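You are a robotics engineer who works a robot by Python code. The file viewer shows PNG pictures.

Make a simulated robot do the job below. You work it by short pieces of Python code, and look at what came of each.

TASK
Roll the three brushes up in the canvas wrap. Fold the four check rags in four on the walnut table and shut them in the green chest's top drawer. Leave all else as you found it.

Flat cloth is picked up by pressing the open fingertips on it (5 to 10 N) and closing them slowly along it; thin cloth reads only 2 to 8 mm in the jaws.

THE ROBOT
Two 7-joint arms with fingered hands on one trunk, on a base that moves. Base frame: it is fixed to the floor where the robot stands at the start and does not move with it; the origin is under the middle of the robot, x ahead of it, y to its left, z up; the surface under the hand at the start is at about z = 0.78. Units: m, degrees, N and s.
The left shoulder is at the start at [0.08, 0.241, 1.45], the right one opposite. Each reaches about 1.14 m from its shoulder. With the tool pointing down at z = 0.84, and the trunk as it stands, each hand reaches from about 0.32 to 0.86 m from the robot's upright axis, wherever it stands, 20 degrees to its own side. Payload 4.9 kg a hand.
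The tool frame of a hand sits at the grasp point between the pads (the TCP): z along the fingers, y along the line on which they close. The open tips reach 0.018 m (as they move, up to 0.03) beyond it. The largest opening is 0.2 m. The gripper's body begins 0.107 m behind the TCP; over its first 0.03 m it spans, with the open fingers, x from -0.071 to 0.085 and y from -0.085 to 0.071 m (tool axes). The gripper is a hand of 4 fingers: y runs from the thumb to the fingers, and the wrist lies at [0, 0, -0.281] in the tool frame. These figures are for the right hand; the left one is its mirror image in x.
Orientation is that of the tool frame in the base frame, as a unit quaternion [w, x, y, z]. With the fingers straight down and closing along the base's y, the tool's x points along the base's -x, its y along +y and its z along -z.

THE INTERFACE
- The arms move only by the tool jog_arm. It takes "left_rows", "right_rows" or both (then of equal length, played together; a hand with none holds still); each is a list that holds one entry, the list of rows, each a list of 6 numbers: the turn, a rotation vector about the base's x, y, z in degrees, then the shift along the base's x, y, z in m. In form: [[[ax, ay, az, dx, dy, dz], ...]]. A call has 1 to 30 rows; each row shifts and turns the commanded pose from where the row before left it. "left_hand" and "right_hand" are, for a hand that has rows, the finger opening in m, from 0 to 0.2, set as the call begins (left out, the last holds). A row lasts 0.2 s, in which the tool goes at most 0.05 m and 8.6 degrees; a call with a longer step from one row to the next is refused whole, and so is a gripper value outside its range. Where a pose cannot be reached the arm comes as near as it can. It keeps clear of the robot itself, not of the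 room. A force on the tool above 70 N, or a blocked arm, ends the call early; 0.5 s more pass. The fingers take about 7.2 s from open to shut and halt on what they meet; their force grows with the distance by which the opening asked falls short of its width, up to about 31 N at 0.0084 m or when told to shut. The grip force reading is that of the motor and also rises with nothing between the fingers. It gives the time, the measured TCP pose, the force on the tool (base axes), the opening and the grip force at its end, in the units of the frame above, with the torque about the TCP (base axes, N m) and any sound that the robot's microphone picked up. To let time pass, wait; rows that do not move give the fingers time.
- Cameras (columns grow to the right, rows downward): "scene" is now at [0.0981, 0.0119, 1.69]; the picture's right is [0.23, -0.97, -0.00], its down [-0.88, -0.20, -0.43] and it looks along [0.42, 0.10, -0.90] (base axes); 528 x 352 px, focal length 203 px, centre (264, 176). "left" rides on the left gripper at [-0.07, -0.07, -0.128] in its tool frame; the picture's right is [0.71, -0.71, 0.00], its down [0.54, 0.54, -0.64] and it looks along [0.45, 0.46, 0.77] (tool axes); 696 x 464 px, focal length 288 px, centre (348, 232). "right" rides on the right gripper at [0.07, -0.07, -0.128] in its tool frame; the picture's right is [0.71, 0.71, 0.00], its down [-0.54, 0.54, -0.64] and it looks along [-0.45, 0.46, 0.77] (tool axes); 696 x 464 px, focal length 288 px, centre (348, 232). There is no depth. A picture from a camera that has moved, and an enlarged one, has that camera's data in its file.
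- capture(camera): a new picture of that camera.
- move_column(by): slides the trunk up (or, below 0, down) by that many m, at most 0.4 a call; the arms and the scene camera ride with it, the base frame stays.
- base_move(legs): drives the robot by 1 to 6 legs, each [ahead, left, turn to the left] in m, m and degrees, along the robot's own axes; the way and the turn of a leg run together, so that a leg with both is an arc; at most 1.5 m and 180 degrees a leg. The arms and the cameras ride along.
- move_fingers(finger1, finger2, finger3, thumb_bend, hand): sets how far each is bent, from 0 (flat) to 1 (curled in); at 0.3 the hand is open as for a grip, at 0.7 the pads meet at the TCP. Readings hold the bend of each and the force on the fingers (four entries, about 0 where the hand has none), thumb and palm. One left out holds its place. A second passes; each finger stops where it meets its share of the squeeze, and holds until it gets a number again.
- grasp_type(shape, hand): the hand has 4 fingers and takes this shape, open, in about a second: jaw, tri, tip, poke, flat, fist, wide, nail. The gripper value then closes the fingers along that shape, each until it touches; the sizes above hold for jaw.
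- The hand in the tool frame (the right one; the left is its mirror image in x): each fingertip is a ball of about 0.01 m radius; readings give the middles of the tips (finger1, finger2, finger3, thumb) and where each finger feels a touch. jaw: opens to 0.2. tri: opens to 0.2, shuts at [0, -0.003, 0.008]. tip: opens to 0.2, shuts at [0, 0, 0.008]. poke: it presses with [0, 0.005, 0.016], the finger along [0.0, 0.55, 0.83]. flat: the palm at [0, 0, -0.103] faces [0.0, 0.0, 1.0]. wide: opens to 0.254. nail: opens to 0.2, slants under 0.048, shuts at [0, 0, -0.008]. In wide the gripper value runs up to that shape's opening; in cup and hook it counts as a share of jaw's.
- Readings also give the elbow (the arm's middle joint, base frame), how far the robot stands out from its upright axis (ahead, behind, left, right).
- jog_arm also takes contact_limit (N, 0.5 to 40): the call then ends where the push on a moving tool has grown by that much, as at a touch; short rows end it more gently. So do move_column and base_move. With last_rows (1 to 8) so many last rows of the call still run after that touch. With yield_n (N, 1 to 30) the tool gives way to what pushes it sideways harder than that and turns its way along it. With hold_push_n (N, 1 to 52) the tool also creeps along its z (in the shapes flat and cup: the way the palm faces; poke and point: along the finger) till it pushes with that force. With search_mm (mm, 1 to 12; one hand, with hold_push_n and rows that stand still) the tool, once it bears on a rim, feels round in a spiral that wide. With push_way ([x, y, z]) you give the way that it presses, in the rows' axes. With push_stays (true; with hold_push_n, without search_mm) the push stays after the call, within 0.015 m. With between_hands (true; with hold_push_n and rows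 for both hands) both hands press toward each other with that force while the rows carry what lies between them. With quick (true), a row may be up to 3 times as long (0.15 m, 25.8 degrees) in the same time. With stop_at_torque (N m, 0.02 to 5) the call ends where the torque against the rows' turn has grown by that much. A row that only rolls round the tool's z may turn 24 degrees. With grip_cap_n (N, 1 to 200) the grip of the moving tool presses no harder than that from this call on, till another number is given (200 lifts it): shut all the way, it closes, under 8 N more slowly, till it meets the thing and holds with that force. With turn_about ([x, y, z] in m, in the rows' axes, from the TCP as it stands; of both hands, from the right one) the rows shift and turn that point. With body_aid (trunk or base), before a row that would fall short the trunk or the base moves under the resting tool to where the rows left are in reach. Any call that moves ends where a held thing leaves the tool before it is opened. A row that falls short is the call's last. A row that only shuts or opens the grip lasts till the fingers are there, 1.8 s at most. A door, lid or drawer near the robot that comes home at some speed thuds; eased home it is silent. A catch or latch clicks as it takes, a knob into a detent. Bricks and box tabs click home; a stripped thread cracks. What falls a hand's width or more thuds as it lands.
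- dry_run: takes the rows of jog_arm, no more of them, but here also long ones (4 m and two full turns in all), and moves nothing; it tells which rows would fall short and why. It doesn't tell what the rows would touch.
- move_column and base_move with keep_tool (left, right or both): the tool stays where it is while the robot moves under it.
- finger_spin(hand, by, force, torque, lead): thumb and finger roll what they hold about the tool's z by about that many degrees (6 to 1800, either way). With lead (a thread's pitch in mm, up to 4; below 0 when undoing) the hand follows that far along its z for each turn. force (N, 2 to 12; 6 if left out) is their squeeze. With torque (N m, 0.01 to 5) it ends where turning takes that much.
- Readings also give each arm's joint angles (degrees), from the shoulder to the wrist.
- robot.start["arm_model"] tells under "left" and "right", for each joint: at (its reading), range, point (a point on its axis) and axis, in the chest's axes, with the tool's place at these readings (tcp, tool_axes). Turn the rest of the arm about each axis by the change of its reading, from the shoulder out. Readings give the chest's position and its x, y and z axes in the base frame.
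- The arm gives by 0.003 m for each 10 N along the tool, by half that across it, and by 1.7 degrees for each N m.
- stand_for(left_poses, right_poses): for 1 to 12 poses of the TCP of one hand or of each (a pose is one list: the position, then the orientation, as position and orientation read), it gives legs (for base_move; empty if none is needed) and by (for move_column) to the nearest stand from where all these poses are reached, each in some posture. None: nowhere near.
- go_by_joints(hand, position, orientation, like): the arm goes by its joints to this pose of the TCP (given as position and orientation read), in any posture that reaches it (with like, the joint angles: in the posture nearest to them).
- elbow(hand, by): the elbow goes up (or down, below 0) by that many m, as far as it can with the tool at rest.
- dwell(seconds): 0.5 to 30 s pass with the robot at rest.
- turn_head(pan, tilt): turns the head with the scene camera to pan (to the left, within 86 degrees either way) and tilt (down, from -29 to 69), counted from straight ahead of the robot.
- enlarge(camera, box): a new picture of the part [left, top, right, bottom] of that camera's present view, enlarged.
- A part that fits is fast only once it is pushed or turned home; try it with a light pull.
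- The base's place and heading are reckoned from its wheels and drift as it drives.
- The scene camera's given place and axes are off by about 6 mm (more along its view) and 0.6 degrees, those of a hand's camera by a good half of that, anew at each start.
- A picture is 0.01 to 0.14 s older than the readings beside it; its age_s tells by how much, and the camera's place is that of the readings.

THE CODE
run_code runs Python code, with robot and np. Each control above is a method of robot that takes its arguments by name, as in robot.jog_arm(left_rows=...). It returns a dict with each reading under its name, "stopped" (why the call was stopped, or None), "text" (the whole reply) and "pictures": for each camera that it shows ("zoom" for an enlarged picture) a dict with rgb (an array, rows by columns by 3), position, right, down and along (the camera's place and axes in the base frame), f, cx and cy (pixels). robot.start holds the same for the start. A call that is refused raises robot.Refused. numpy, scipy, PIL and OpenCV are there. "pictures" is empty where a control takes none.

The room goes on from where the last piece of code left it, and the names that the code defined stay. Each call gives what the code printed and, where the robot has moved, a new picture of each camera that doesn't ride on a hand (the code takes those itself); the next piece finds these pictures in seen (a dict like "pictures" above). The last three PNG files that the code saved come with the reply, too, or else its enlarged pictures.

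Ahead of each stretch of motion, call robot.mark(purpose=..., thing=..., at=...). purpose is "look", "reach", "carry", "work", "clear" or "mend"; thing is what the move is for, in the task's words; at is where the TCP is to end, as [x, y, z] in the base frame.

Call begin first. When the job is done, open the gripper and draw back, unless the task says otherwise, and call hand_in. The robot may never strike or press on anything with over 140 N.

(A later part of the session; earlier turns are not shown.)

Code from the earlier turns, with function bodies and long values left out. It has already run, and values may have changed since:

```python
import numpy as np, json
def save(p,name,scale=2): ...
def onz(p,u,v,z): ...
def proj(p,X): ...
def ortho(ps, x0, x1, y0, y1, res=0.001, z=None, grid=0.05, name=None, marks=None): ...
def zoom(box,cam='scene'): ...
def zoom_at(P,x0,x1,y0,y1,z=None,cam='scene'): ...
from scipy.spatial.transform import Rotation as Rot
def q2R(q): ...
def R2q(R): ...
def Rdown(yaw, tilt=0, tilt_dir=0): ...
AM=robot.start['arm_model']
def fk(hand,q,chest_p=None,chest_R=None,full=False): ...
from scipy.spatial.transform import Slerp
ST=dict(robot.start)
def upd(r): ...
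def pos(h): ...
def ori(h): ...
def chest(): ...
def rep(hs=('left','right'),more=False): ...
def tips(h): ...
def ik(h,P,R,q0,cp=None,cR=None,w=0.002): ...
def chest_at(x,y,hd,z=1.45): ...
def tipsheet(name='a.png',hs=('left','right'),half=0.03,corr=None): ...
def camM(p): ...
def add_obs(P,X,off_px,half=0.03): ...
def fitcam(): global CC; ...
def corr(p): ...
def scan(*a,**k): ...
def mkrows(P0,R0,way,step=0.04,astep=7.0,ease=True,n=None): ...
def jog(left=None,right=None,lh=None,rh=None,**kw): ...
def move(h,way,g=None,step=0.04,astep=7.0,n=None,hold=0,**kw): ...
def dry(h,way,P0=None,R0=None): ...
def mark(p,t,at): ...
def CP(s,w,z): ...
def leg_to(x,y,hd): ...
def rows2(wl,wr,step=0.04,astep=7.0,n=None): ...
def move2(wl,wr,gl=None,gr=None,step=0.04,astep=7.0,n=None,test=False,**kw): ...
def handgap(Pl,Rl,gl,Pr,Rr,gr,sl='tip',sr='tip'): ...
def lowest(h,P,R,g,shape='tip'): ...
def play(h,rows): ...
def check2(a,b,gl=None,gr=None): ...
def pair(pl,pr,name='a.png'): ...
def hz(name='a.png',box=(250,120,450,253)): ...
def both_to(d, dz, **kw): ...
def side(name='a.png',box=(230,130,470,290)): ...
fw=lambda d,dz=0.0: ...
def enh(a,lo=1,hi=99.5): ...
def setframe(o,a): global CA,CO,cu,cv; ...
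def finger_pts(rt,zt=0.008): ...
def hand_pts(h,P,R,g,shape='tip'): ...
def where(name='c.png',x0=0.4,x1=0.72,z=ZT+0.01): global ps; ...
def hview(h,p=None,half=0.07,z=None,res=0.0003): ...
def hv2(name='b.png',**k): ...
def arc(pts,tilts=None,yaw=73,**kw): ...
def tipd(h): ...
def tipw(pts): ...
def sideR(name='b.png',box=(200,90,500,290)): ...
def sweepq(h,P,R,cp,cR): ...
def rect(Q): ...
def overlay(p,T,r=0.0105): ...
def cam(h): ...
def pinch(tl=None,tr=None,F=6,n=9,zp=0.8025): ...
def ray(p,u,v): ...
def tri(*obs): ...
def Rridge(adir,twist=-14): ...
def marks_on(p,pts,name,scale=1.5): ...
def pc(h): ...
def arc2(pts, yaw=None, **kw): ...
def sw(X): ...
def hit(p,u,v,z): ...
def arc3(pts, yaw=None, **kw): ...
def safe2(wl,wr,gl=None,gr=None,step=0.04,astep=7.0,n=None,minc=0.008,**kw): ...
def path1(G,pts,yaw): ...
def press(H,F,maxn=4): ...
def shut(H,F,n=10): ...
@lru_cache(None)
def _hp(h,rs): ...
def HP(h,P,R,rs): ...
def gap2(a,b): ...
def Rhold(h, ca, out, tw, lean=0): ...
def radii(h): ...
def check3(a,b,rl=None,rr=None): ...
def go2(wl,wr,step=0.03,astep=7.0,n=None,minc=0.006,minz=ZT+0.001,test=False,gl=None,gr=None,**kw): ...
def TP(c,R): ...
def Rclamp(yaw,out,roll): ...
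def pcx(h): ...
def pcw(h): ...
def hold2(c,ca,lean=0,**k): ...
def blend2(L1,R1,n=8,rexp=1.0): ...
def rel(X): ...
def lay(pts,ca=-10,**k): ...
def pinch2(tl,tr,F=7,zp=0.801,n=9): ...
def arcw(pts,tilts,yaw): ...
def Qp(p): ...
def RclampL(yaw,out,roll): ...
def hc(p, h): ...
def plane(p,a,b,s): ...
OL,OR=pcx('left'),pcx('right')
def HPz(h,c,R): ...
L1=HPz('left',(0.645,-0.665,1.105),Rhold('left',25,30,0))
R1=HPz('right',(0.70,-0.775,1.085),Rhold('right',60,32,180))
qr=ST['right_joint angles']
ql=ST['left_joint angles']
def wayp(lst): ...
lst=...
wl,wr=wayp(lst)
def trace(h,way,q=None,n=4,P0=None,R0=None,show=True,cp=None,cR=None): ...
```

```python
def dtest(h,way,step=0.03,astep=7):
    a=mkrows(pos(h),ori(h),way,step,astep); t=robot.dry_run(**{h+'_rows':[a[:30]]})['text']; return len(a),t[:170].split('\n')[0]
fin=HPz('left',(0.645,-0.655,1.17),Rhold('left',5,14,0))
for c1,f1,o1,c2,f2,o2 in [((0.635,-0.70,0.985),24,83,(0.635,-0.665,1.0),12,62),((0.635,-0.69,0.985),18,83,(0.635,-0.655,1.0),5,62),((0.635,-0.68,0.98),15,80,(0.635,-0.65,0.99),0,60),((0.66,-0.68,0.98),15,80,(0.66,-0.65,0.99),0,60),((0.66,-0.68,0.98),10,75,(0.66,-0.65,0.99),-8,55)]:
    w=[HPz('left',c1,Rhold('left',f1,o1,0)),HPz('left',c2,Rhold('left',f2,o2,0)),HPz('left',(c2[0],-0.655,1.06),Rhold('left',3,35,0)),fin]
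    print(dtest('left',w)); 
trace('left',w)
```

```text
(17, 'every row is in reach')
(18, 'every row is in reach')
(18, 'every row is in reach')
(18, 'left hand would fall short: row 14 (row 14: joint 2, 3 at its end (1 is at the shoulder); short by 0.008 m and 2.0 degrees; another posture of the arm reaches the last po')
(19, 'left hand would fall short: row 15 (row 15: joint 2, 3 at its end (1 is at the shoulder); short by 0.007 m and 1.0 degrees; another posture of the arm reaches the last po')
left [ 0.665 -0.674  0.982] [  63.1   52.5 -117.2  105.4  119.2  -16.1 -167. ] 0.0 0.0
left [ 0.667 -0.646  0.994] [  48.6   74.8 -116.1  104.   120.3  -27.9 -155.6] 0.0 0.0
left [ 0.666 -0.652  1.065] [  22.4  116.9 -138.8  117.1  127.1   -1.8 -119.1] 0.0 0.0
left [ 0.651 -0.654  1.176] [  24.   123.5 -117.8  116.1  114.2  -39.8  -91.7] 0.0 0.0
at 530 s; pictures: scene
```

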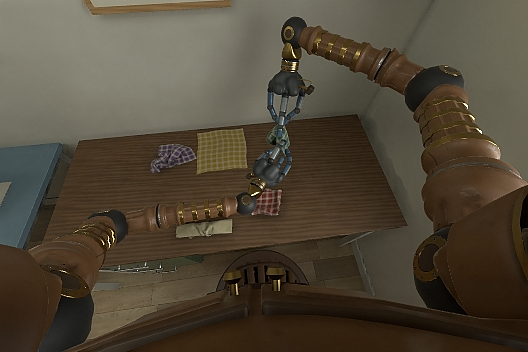

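```python
lst=[((0.635,-0.70,0.985),Rhold('left',24,83,0),(0.695,-0.755,1.068),Rhold('right',66,27,180)),
     ((0.635,-0.665,1.0),Rhold('left',12,62,0),(0.68,-0.757,1.055),Rhold('right',62,30,180)),
     ((0.635,-0.655,1.06),Rhold('left',3,35,0),(0.675,-0.765,1.045),Rhold('right',55,36,180))]
print([round(float(np.linalg.norm(np.array(l[0])-l[2])),3) for l in lst])
wl,wr=wayp(lst)
mark('mend','green check rag',wl[-1][0])
r=go2(wl,wr)
rep()
pair(cam('left'),cam('right'),'a.png'); zs=corr(zoom((225,105,315,175),'scene')); save(zs,'b.png',2)
```

```text
[0.116, 0.116, 0.118]
t 533.5 stopped None base [0.0822, -0.5483, -7.9] chest z 1.4481
  left [0.6413, -0.6519, 1.065] z [ 0.03 -0.57 -0.82] y [-1.   -0.05  0.  ] F [-0.1, -3.1, -1.6] gap 0.0527 grip 0.2 ff [0.0, 0.0, 0.0, 0.1, 0.0, 0.0] q [20.4, 119.6, -141.5, 121.6, 146.6, 3.2, -136.7]
  right [0.6774, -0.7692, 1.0503] z [-0.49  0.34 -0.81] y [ 0.57  0.82 -0.  ] F [1.0, -2.2, 0.5] gap 0.0949 grip 0.1 ff [0.1, 0.1, 0.0, 0.1, 0.1, 0.1] q [37.4, 72.1, -89.7, 81.1, 106.4, -99.0, -16.9]
at 534 s; pictures: scene, a.png, b.png
```

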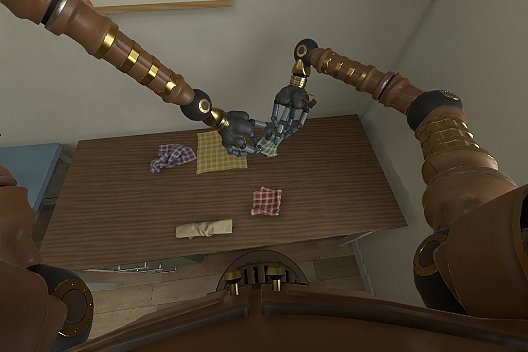

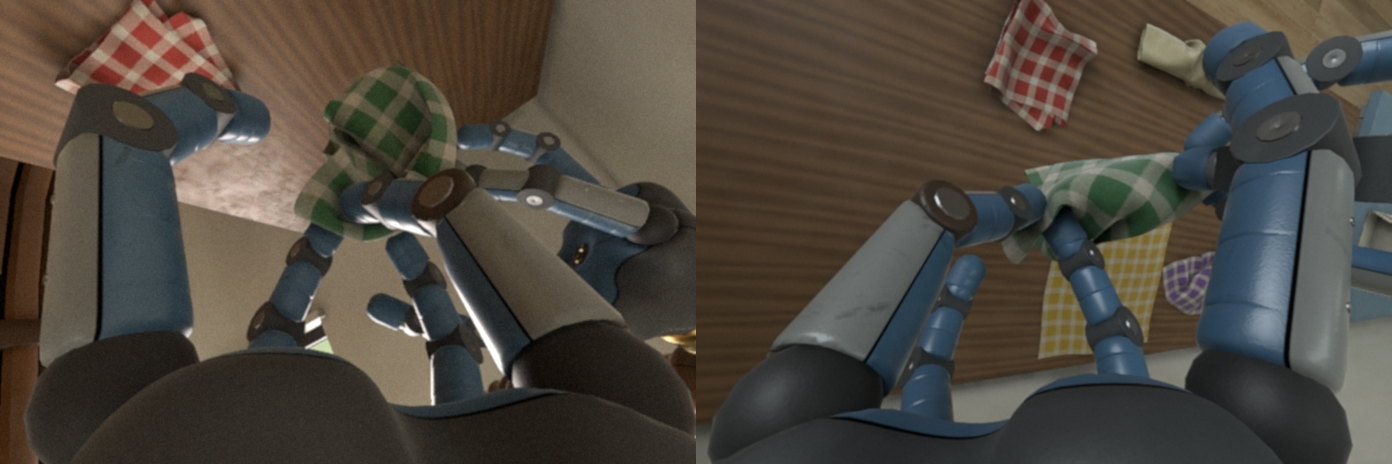

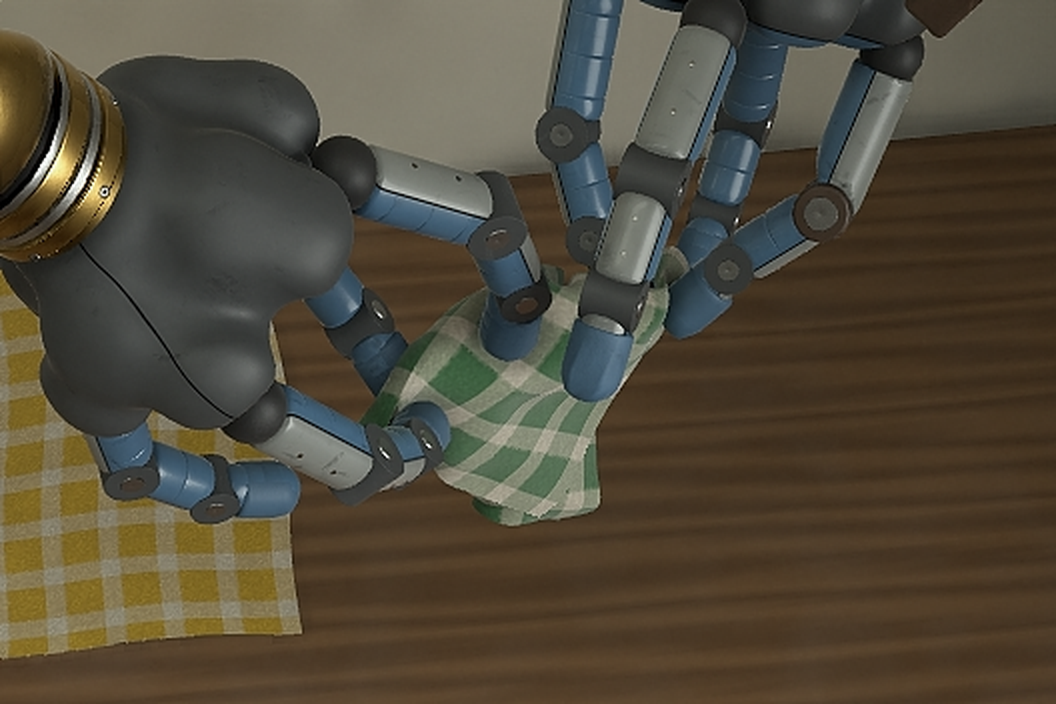

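```python
mark('mend','green check rag',pos('right'))
upd(robot.move_fingers(hand='right',finger2=0.59,thumb_bend=0.59))
pair(cam('left'),cam('right'),'a.png')
print(ST['left_elbow'],ST['right_elbow'])
OL,OR=pcx('left'),np.array([0,0,0.008])
wl=[HPz('left',(0.64,-0.65,1.11),Rhold('left',3,24,0)),HPz('left',(0.645,-0.645,1.17),Rhold('left',5,12,0))]
wr=[TP((0.69,-0.82,1.05),Rhold('right',35,50,180)),TP((0.665,-0.84,1.0),Rhold('right',8,72,180))]
go2(wl,wr,test=True)
trace('right',wr); trace('left',wl)
```

```text
[0.589, -0.259, 1.641] [0.451, -1.073, 1.311]
NOT MOVED 11 [0.017 0.018 0.021 0.029 0.041 0.051 0.063 0.078 0.094 0.108 0.115] 0.9138 every row is in reach
left fingertips at the last pose, as n
right [ 0.694 -0.825  1.055] [ 43.5  67.6 -85.9  70.2 115.8 -99.8 -13.7] 0.0 0.0
right [ 0.666 -0.848  1.002] [ 59.7  51.4 -84.8  70.8 123.5 -91.2  -8.9] 0.0 0.0
left [ 0.645 -0.647  1.115] [  22.5  123.5 -130.6  120.1  110.6  -17.8  -94.6] 0.0 0.0
left [ 0.65  -0.643  1.176] [  24.5  123.5 -117.1  116.2  114.   -42.2  -91.6] 0.0 0.0
at 535 s; pictures: scene, a.png
```

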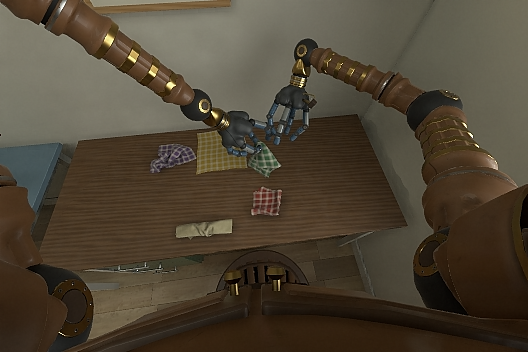

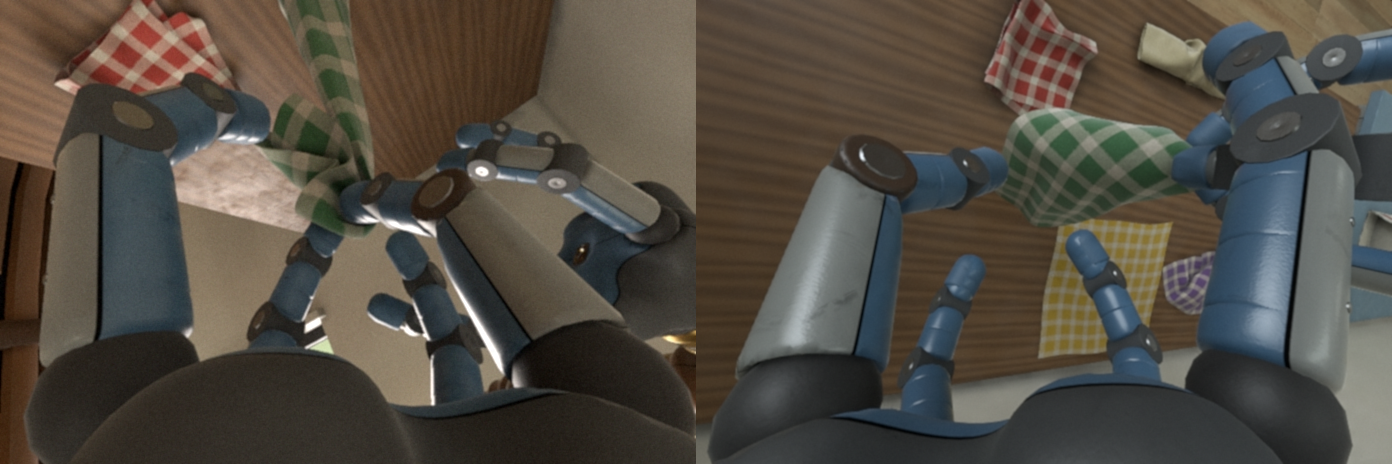

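```python
mark('mend','green check rag',wr[-1][0])
r=go2(wl,wr)
rep()
pl,pr=cam('left'),cam('right'); pair(pl,pr,'a.png'); zs=corr(zoom((225,95,330,195),'scene')); save(zs,'b.png',2)
```

```text
t 538.9 stopped None base [0.0822, -0.5483, -7.9] chest z 1.4486
  left [0.6499, -0.6429, 1.1749] z [ 0.02 -0.21 -0.98] y [-1.   -0.08  0.  ] F [-0.6, -1.4, 1.1] gap 0.0527 grip 0.1 ff [0.1, 0.0, 0.1, 0.0, 0.0, 0.1] q [26.0, 122.3, -115.3, 117.2, 112.0, -43.4, -90.4]
  right [0.6655, -0.8475, 1.0027] z [-0.13  0.94 -0.31] y [0.99 0.14 0.  ] F [3.5, -0.6, -1.5] gap 0.1008 grip 0.1 ff [0.0, 0.1, 0.1, 0.0, 0.0, 0.1] q [60.5, 51.5, -85.5, 72.2, 123.6, -90.5, -8.6]
at 539 s; pictures: scene, a.png, b.png
```

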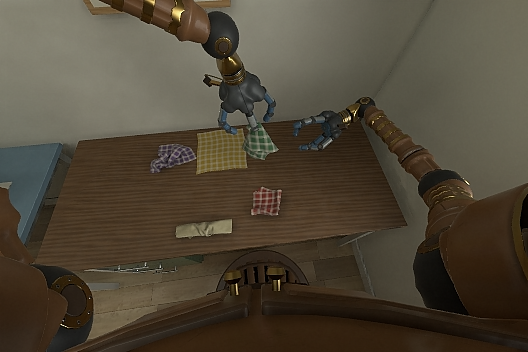

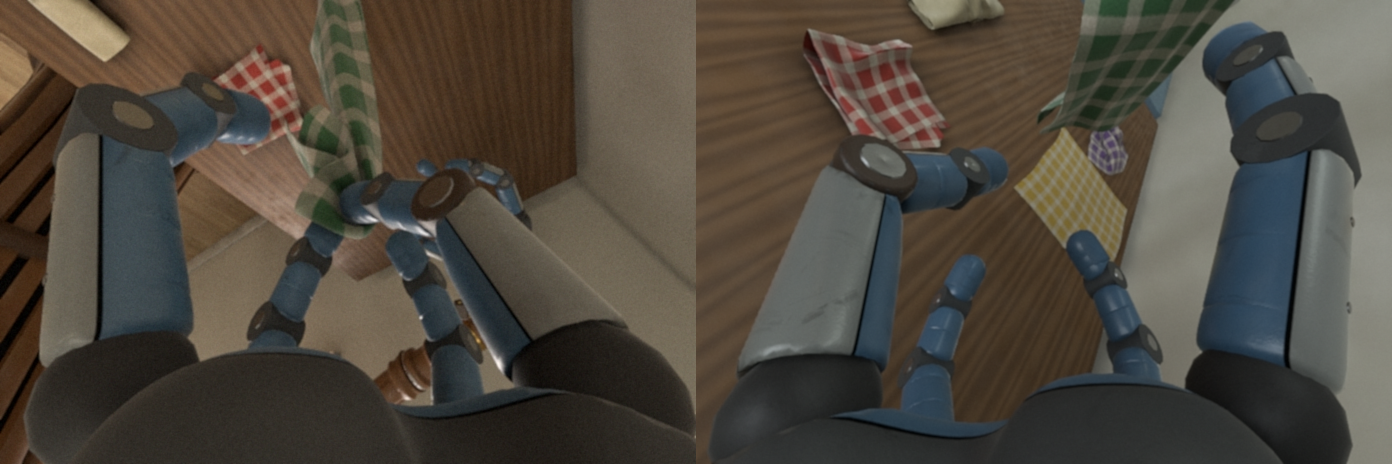

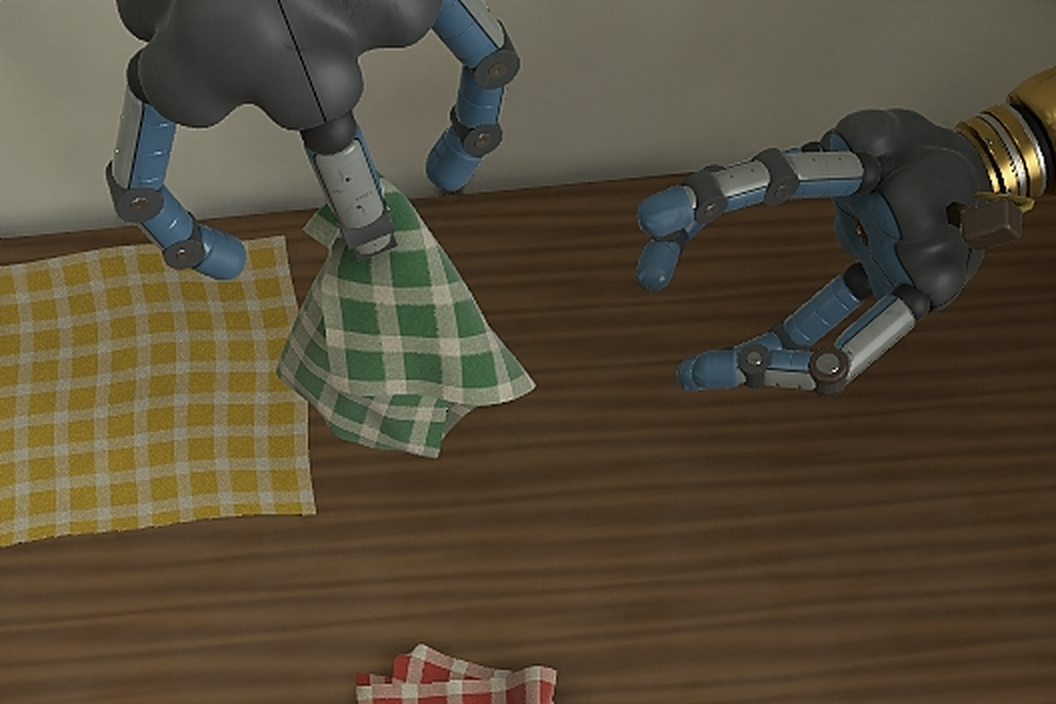

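```python
zl=hc(zoom((230,0,450,250),'left'),'left'); zr=hc(zoom((320,0,560,160),'right'),'right'); zs=corr(zoom((235,115,290,167),'scene'))
save(zl,'a.png',1.6); save(zr,'b.png',1.6); save(zs,'c.png',2)
print(pcw('left'), zr['position'], zl['position'], zs['position'])
```

```text
[ 0.64447592 -0.64474     1.16922186] [ 0.61   -0.9568  1.1079] [ 0.7115 -0.5416  1.2844] [ 0.18160252 -0.57364658  1.68614363]
at 540 s; pictures: a.png, b.png, c.png
```

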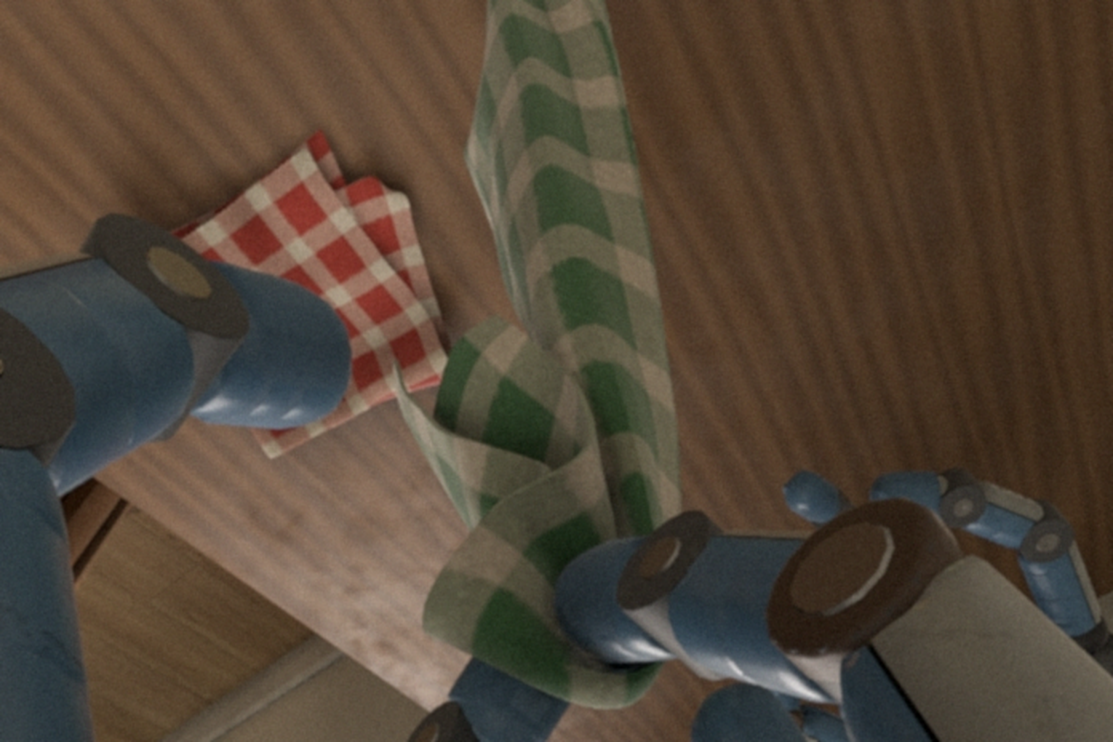

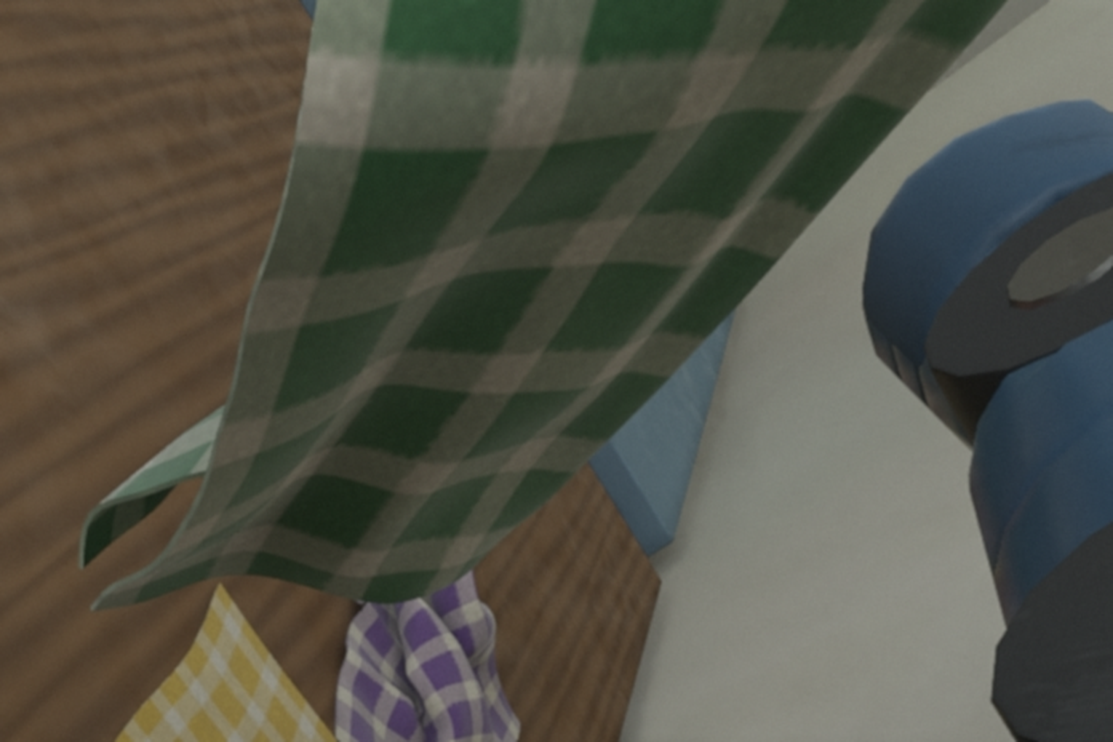

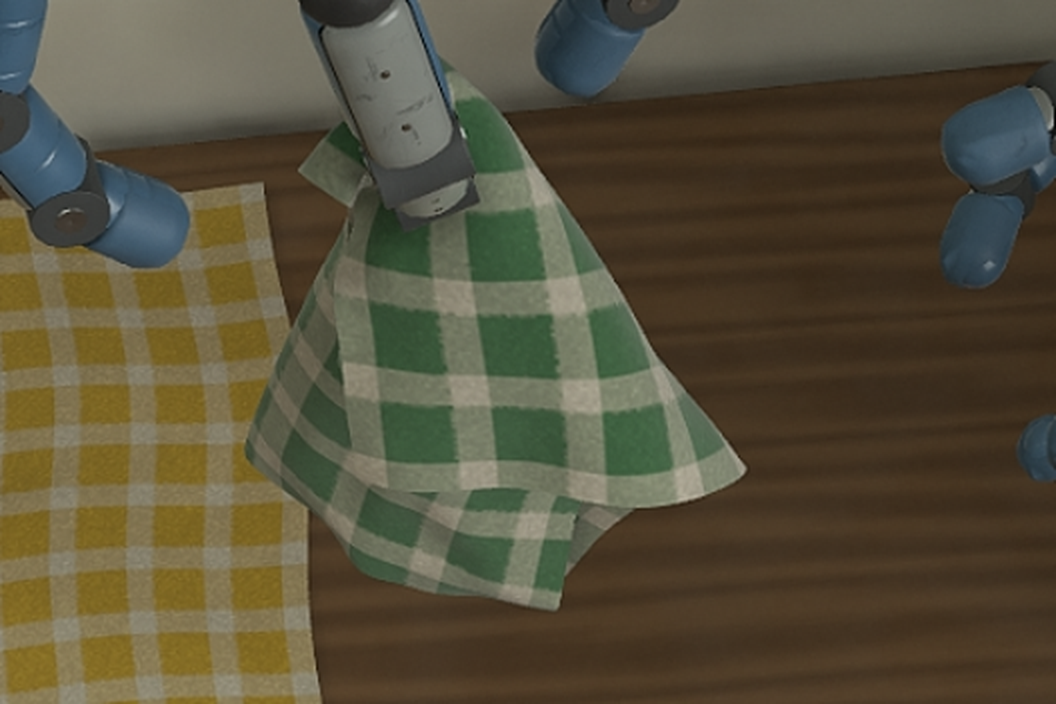

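```python
for nm,a,b in (('tube end',(248,455),(415,598)),('tube end2',(248,455),(370,598)),('c1',(560,608),(83,565)),('c2',(560,608),(95,608)),('mid',(360,565),(230,578))):
    X=tri((zs,a[0]/2,a[1]/2),(zr,b[0]/1.6,b[1]/1.6)); print(nm,X,np.round(proj(zl,X[0])*1.6))
n1=plane(zs,(248,455),(335,245),2); n2=plane(zr,(440,588),(1000,0),1.6); n3=plane(zl,(680,500),(605,0),1.6)
for a,b in((n1,n2),(n1,n3),(n2,n3)):
    t=np.cross(a,b); t/=np.linalg.norm(t); t*=np.sign(t[2]); print(np.round(t,2))
# points of the line seen by the right and left cameras
for z in (0.94,0.97,1.0,1.05,1.1):
    M=np.array([n2[:2],n3[:2]]); rhs=np.array([n2@zr['position']-n2[2]*z,n3@zl['position']-n3[2]*z]); xy=np.linalg.solve(M,rhs); X=np.array([*xy,z]); print(X.round(3),np.round(proj(zs,X)*2),np.round(proj(zr,X)*1.6))
```

```text
tube end (array([ 0.7125, -0.5975,  0.9574]), [0.0033, 0.0033]) [545. -71.]
tube end2 (array([ 0.7099, -0.5978,  0.9509]), [0.0026, 0.0026]) [537. -66.]
c1 (array([ 0.6402, -0.685 ,  0.9401]), [0.0003, 0.0003]) [550. 293.]
c2 (array([ 0.6469, -0.6856,  0.934 ]), [0.0029, 0.0029]) [562. 276.]
mid (array([ 0.674 , -0.6261,  0.9349]), [0.0003, 0.0003]) [510.  96.]
[-0.26 -0.21  0.94]
[-0.25 -0.21  0.95]
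[-0.26 -0.24  0.94]
[ 0.717 -0.623  0.94 ] [324. 450.] [347. 686.]
[ 0.709 -0.631  0.97 ] [346. 411.] [414. 616.]
[ 0.701 -0.638  1.   ] [369. 370.] [493. 533.]
[ 0.687 -0.651  1.05 ] [413. 295.] [662. 355.]
[ 0.673 -0.664  1.1  ] [461. 209.] [904. 101.]
at 540 s; pictures: none, as the robot has not moved
```

```python
E0=np.array([0.711,-0.598,0.955]); t0=np.array([-0.26,-0.21,0.94]); e0=np.array([0.674,-0.6261,0.9349])-E0; e0/=np.linalg.norm(e0); print(e0,e0@t0)
c0=pcw('left')
for rot,c1 in ((-85,(0.59,-0.62,1.17)),(-95,(0.59,-0.62,1.17)),(-105,(0.59,-0.60,1.17))):
    Rz=Rot.from_euler('z',rot,degrees=True); c1=np.array(c1)
    wl=[HPz('left',c0+(c1-c0)*k,Rot.from_euler('z',rot*k,degrees=True)*ori('left')) for k in (0.33,0.66,1)]
    E1=c1+Rz.apply(E0-c0); t1=Rz.apply(t0); e1=Rz.apply(e0); Pc=E1+0.027*t1+0.016*e1
    print(rot,dtest('left',wl),trace('left',wl,show=False),Pc.round(3),e1.round(2),np.degrees(np.arctan2(-e1[1],-e1[0])))
    for f in (15,25):
        Rb=Rhold('right',f,82,180); zb=Rb.apply([0,0,1]); w=[TP(Pc-0.07*zb,Rb),TP(Pc,Rb)]
        print('   ',f,dtest('right',w),trace('right',w,show=False))
```

```text
[-0.73090279 -0.55509104 -0.397058  ] -0.06663067847528696
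-85 (15, 'every row is in reach') [  28.   100.9  -97.9  112.8  109.3  -76.6 -171.5] [ 0.626 -0.665  0.975] [-0.62  0.68 -0.4 ] -47.78480265468196
    15 (9, 'every row is in reach') [ 52.   41.9 -87.6  74.5 125.2 -85.7  -9.5]
    25 (9, 'every row is in reach') [ 42.1  46.  -85.2  65.3 128.3 -94.2 -14.6]
-95 (16, 'every row is in reach') [  24.3   71.6  -75.   113.3   90.1 -110.2 -171.5] [ 0.618 -0.67   0.975] [-0.49  0.78 -0.4 ] -57.784802654681954
    15 (8, 'every row is in reach') [ 53.9  41.5 -88.5  75.9 124.8 -86.1  -9.2]
    25 (8, 'every row is in reach') [ 44.   45.6 -86.1  66.9 127.8 -94.3 -14.1]
-105 (17, 'left hand would fall short: row 15, 16 (row 15: joint 7 at its end (1 is at the shoulder); short by 0.005 m and 7.0 degrees; another posture of the arm reaches the last p') [  23.9   70.9  -74.2  117.7   90.1 -114.5 -171.5] [ 0.609 -0.655  0.975] [-0.35  0.85 -0.4 ] -67.78480265468195
    15 (9, 'every row is in reach') [ 54.9  40.5 -89.8  78.4 123.8 -84.5  -8.1]
    25 (9, 'every row is in reach') [ 44.9  44.6 -87.   69.7 127.1 -92.5 -12.9]
at 540 s; pictures: scene
```

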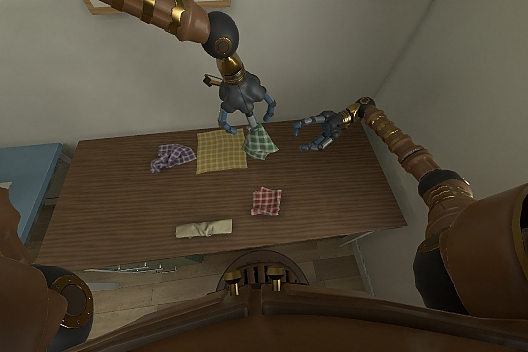

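```python
rot=-83; c1=np.array((0.59,-0.62,1.17)); Rz=Rot.from_euler('z',rot,degrees=True)
wl=[HPz('left',c0+(c1-c0)*k,Rot.from_euler('z',rot*k,degrees=True)*ori('left')) for k in (0.33,0.66,1)]
E1=c1+Rz.apply(E0-c0); t1=Rz.apply(t0); e1=Rz.apply(e0); Pc=E1+0.027*t1+0.016*e1
Rb=Rhold('right',28,82,180); zb=Rb.apply([0,0,1])
wr=[TP(Pc-0.09*zb,Rb)]
mark('mend','green check rag',wr[-1][0])
r=go2(wl,wr)
rep()
pl,pr=cam('left'),cam('right'); pair(pl,pr,'a.png'); zs=corr(zoom((225,105,315,195),'scene')); save(zs,'b.png',2)
```

```text
t 543.3 stopped None base [0.0822, -0.5483, -7.9] chest z 1.448
  left [0.5928, -0.6246, 1.1761] z [-0.2  -0.05 -0.98] y [-0.21  0.98 -0.  ] F [0.0, -1.6, -0.5] gap 0.0527 grip 0.1 ff [0.0, 0.1, 0.1, 0.0, 0.0, 0.0] q [28.6, 103.2, -99.1, 114.2, 110.4, -73.8, -169.4]
  right [0.6739, -0.7493, 0.9886] z [-0.46  0.87 -0.14] y [ 0.88  0.47 -0.  ] F [2.1, -3.5, -1.1] gap 0.1008 grip 0.1 ff [0.0, 0.1, 0.0, 0.1, 0.0, 0.0] q [35.2, 52.7, -81.3, 48.8, 131.3, -105.7, -21.4]
at 544 s; pictures: scene, a.png, b.png
```

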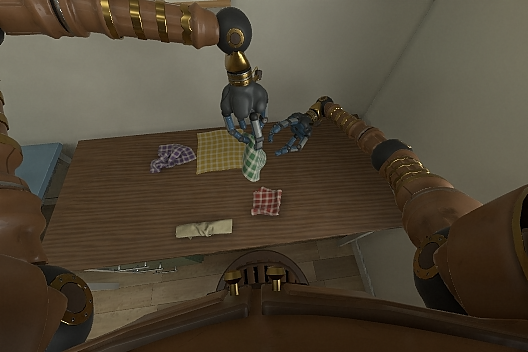

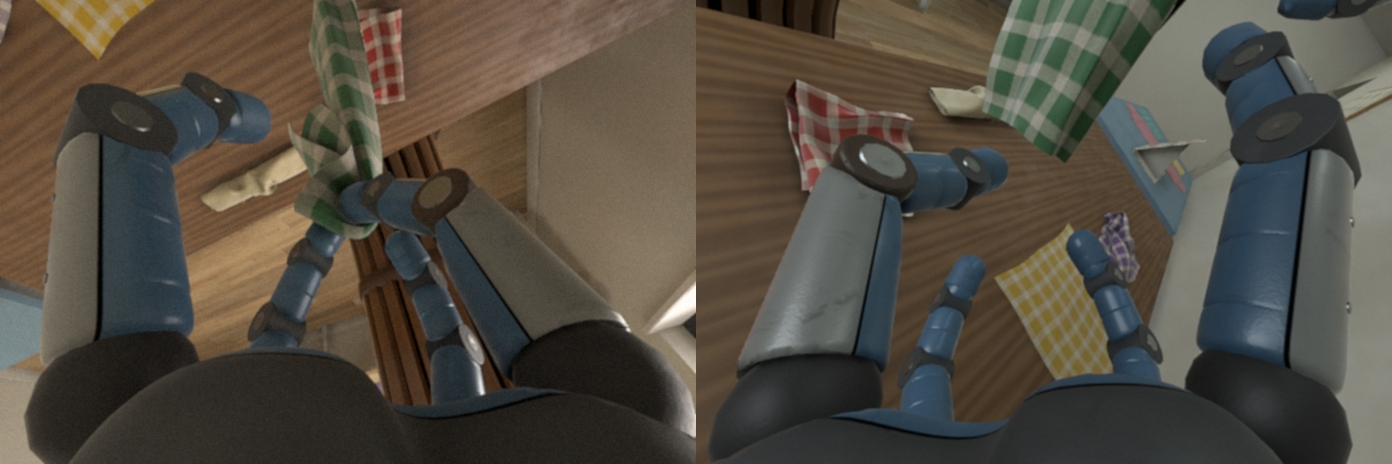

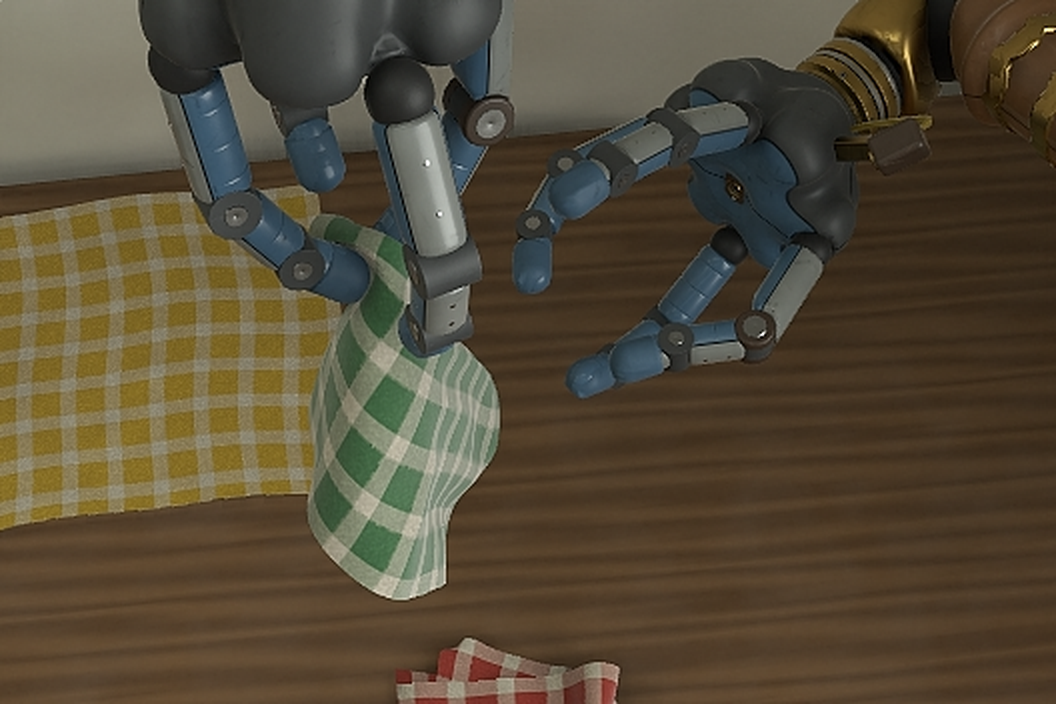

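```python
zr=hc(zoom((270,0,510,170),'right'),'right'); zs=corr(zoom((235,135,280,185),'scene')); zl=hc(zoom((260,0,440,120),'left'),'left')
pts={'E':E1,'Pc':Pc,'t9':E1+0.09*t1,'e5':E1+0.05*e1}
marks_on(zr,pts,'a.png',1.6); marks_on(zs,pts,'b.png',2); marks_on(zl,pts,'c.png',1.2); print(E1,Pc)
```

```text
[ 0.64449885 -0.68033205  0.95577814] [ 0.62777514 -0.66353048  0.97480521]
at 544 s; pictures: a.png, b.png, c.png
```

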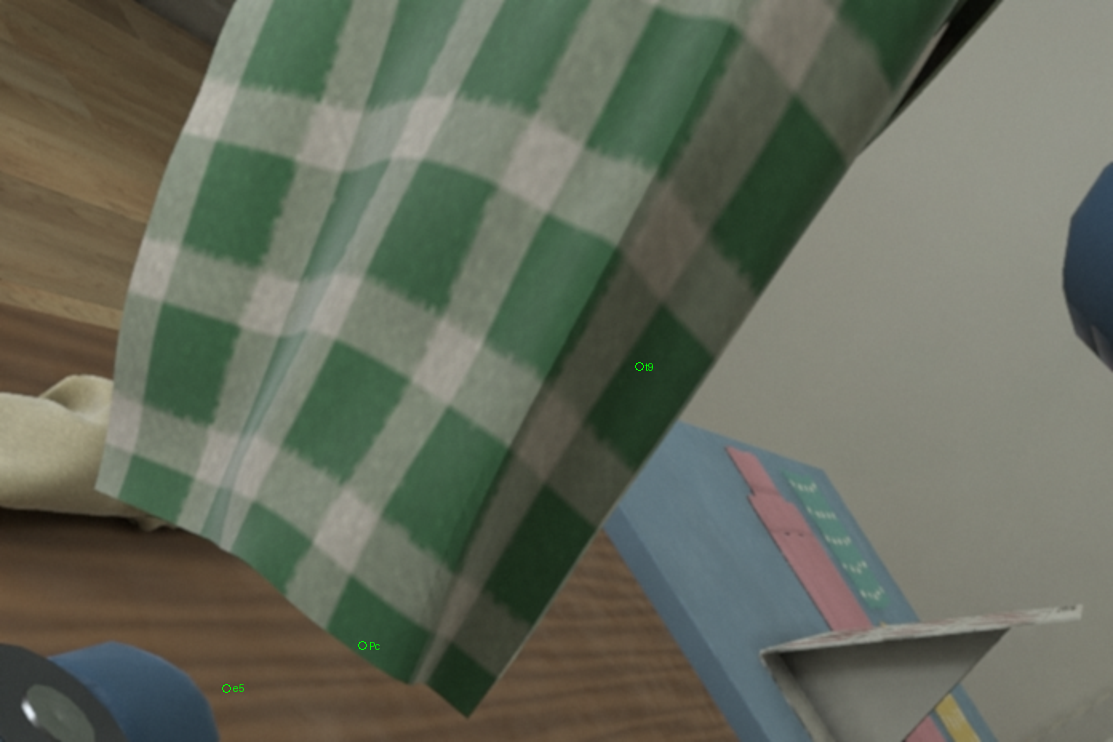

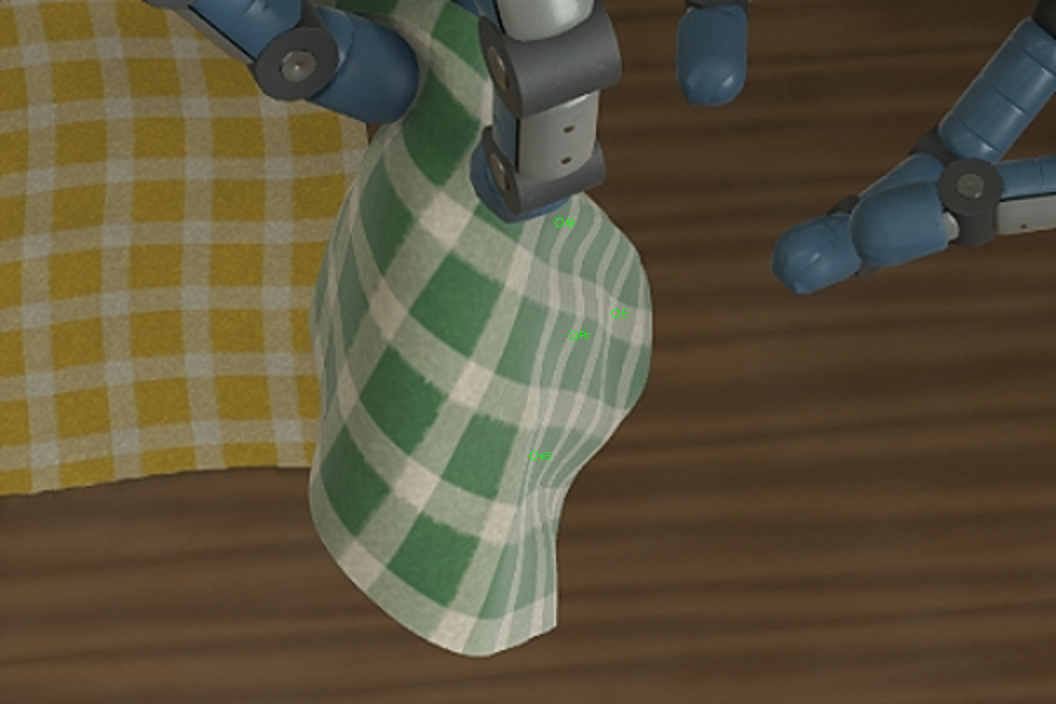

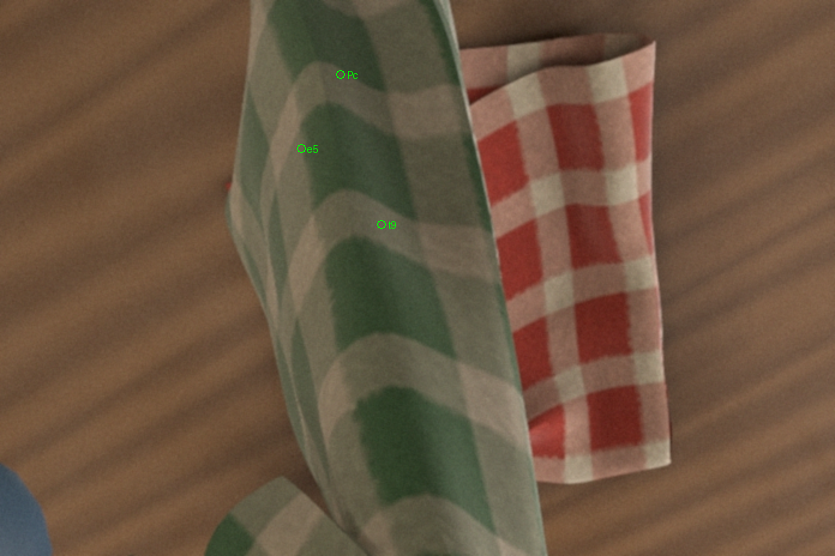

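```python
for nm,a,b in (('corner',(556,627),(95,488)),('s2',(563,495),(192,532)),('s3',(625,420),(226,549)),('s4',(651,320),(305,610)),('s5',(638,245),(422,684)),('s5up',(612,232),(440,610)),('s4up',(636,326),(350,520)),('s4up2',(608,318),(452,357)),('s5up2',(585,215),(548,445))):
    X=tri((zs,a[0]/2,a[1]/2),(zr,b[0]/1.6,b[1]/1.6)); print(nm,X,np.round(proj(zl,X[0])*1.2))
n2=plane(zr,(468,716),(860,155),1.6); n3=plane(zl,(452,0),(548,556),1.2)
for z in (0.94,0.96,0.98,1.0,1.05,1.1):
    M=np.array([n2[:2],n3[:2]]); rhs=np.array([n2@zr['position']-n2[2]*z,n3@zl['position']-n3[2]*z]); xy=np.linalg.solve(M,rhs); X=np.array([*xy,z]); print(X.round(3),np.round(proj(zs,X)*2),np.round(proj(zr,X)*1.6))
print(zr['position'],zl['position'])
```

```text
corner (array([ 0.5579, -0.6407,  0.9326]), [0.0022, 0.0022]) [404. 372.]
s2 (array([ 0.5866, -0.6516,  0.9535]), [0.0009, 0.0009]) [390. 270.]
s3 (array([ 0.5999, -0.6729,  0.9679]), [0.0001, 0.0001]) [450. 171.]
s4 (array([ 0.6222, -0.6865,  0.9813]), [0.0014, 0.0014]) [463.  30.]
s5 (array([ 0.6435, -0.6869,  0.9906]), [0.0005, 0.0005]) [411. -88.]
s5up (array([ 0.6386, -0.68  ,  1.0003]), [0.0045, 0.0045]) [401. -17.]
s4up (array([ 0.6141, -0.6796,  0.9938]), [0.0007, 0.0007]) [465. 116.]
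s4up2 (array([ 0.6032, -0.6685,  1.0193]), [0.0, 0.0]) [467. 256.]
s5up2 (array([ 0.6281, -0.6697,  1.0268]), [0.0043, 0.0043]) [405. 128.]
[ 0.672 -0.708  0.94 ] [681. 253.] [ 265. 1006.]
[ 0.665 -0.703  0.96 ] [672. 237.] [332. 910.]
[ 0.658 -0.698  0.98 ] [663. 220.] [404. 807.]
[ 0.651 -0.693  1.   ] [653. 203.] [482. 696.]
[ 0.634 -0.68   1.05 ] [625. 154.] [704. 378.]
[ 0.617 -0.668  1.1  ] [594.  99.] [980. -16.]
[ 0.6673 -0.8851  1.0758] [ 0.7008 -0.6719  1.2859]
at 544 s; pictures: none, as the robot has not moved
```

```python
for nm,a,b in (('s5 x2',(432,112),(548,445)),('s6 x2',(312,80),(620,495)),('s5 x3',(455,250),(665,232)),('s6 x3',(330,212),(738,315)),('s5 x4',(490,395),(795,35)),('s6 x4',(365,360),(872,125))):
    X=tri((zl,a[0]/1.2,a[1]/1.2),(zr,b[0]/1.6,b[1]/1.6)); print(nm,X,np.round(proj(zs,X[0])*2))
X=tri((zs,590/2,197/2),(zr,468/1.6,716/1.6)); print(X)
print(tips('right'),pcw('right'))
```

```text
s5 x2 (array([ 0.6262, -0.6747,  1.0253]), [0.0008, 0.0008]) [611. 234.]
s6 x2 (array([ 0.6393, -0.6609,  1.0268]), [0.0026, 0.0026]) [553. 203.]
s5 x3 (array([ 0.615 , -0.6683,  1.054 ]), [0.0026, 0.0026]) [597. 211.]
s6 x3 (array([ 0.6298, -0.655 ,  1.0548]), [0.0035, 0.0035]) [537. 174.]
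s5 x4 (array([ 0.6055, -0.663 ,  1.0803]), [0.0016, 0.0016]) [585. 186.]
s6 x4 (array([ 0.6203, -0.6505,  1.0823]), [0.0027, 0.0027]) [526. 144.]
(array([ 0.6557, -0.6776,  0.9933]), [0.0054, 0.0054])
[[ 0.6634048  -0.72800486  1.09641479]
 [ 0.70290423 -0.72439284  0.98721163]
 [ 0.67412351 -0.75019566  0.92002619]
 [ 0.63749724 -0.76028622  0.98721001]] [ 0.67020074 -0.74233953  0.98721082]
at 544 s; pictures: none, as the robot has not moved
```

```python
Rb=Rhold('right',36,84,180); zb=Rb.apply([0,0,1]); M=np.array([0.636,-0.676,1.009]); Pc=M+0.013*zb
wr=[TP(Pc-0.045*zb,Rhold('right',32,83,180)),TP(Pc,Rb)]; wl=[(pos('left'),ori('left'))]
mark('mend','green check rag',wr[-1][0])
r=go2(wl,wr,step=0.025)
rep()
zr=hc(zoom((230,60,490,290),'right'),'right'); zs=corr(zoom((235,135,280,185),'scene')); zl=hc(zoom((260,0,460,135),'left'),'left')
pair(zl,zr,'a.png'); save(zs,'b.png',2)
```

```text
t 546.1 stopped None base [0.0822, -0.5483, -7.9] chest z 1.4485
  left [0.5932, -0.6244, 1.1761] z [-0.2  -0.05 -0.98] y [-0.21  0.98 -0.  ] F [-1.1, -2.3, -0.1] gap 0.0527 grip 0.0 ff [0.0, 0.0, 0.0, 0.1, 0.1, 0.1] q [28.6, 103.2, -99.1, 114.1, 110.4, -73.8, -169.4]
  right [0.6329, -0.6716, 1.0092] z [-0.59  0.8  -0.1 ] y [0.81 0.59 0.01] F [3.2, -1.7, -2.3] gap 0.1008 grip 0.0 ff [0.0, 0.1, 0.0, 0.0, 0.0, 0.0] q [33.4, 50.4, -82.5, 58.9, 131.7, -104.3, -16.9]
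at 546 s; pictures: scene, a.png, b.png
```

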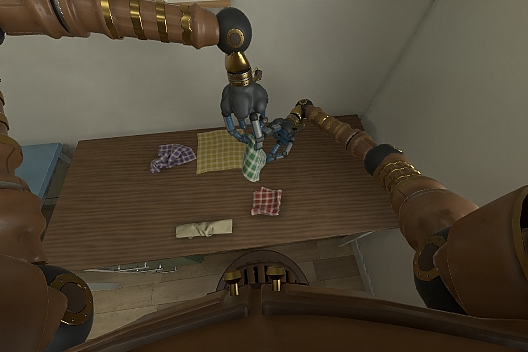

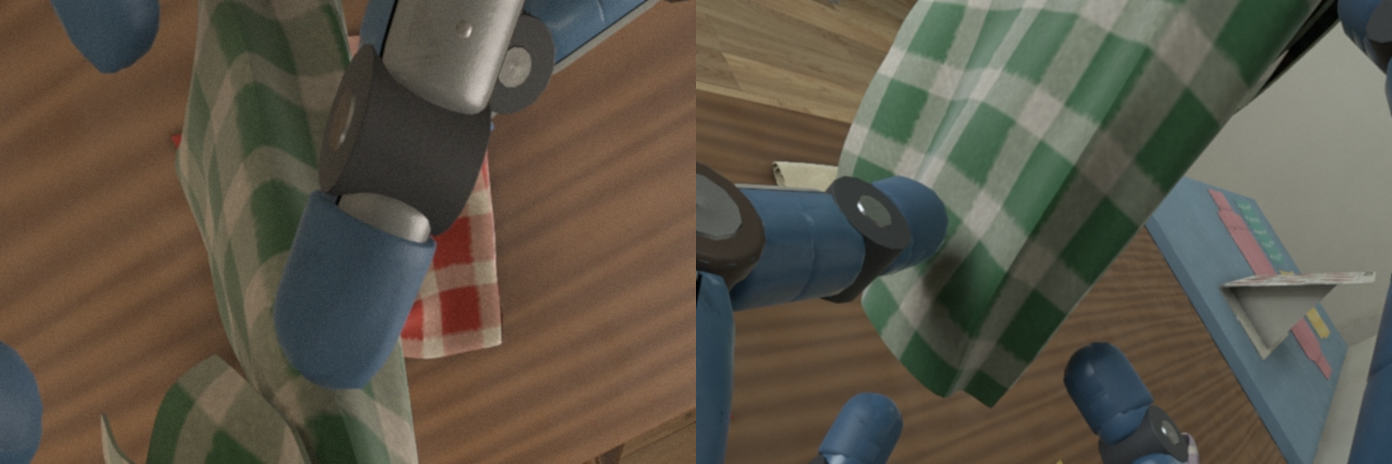

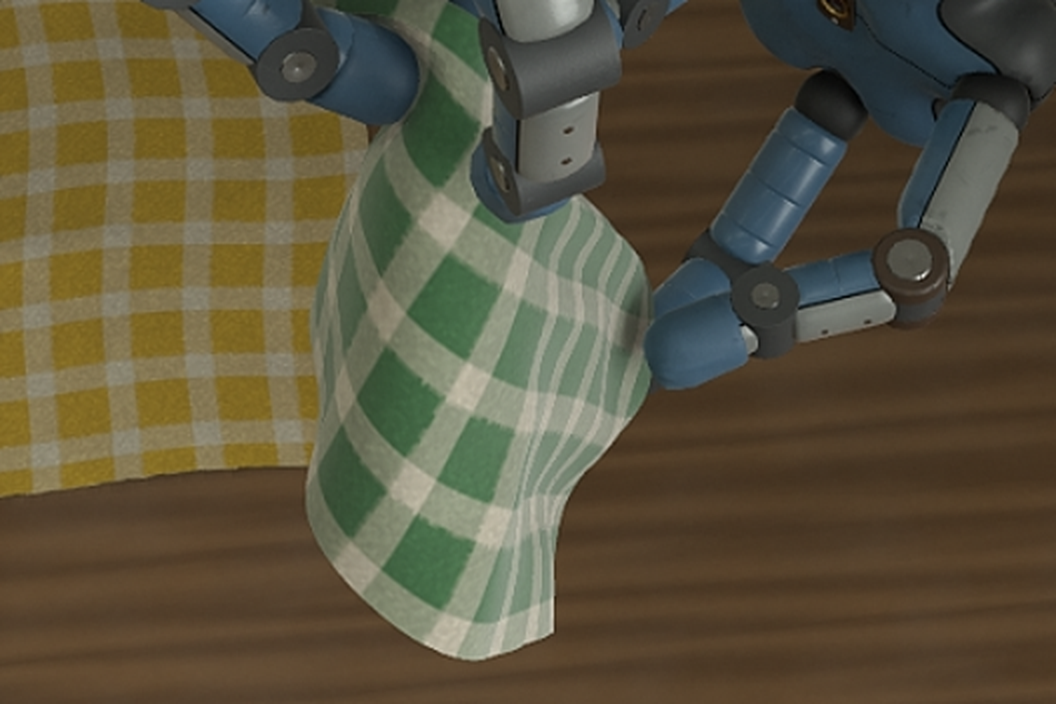

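```python
mark('mend','green check rag',pos('right'))
upd(robot.move_fingers(hand='right',finger2=0.76,thumb_bend=0.76))
rep('right',True); print(tipd('right'))
zr=hc(zoom((230,40,520,290),'right'),'right'); zs=corr(zoom((235,135,280,185),'scene')); zl=hc(zoom((260,0,460,135),'left'),'left')
pair(zl,zr,'a.png'); save(zs,'b.png',2)
```

```text
t 547.3 stopped None base [0.0822, -0.5483, -7.9] chest z 1.4485
  right [0.633, -0.6717, 1.0092] z [-0.59  0.8  -0.1 ] y [0.81 0.59 0.01] F [3.2, -1.8, -2.2] gap 0.0945 grip 0.1 ff [0.0, 0.0, 0.1, 0.0, 0.1, 0.0] q [33.4, 50.4, -82.5, 58.9, 131.7, -104.3, -16.9]
    tips [[0.1101, 0.0002, 0.0081], [0.0003, 0.0146, 0.0069], [-0.068, 0.0001, 0.0089], [-0.0003, -0.0038, 0.0042]] bend [0.3, 0.69, 0.47, 0.75] T [0.17, 0.19, 0.66] elbow [0.411, -0.998, 1.168]
0.0186
at 547 s; pictures: scene, a.png, b.png
```

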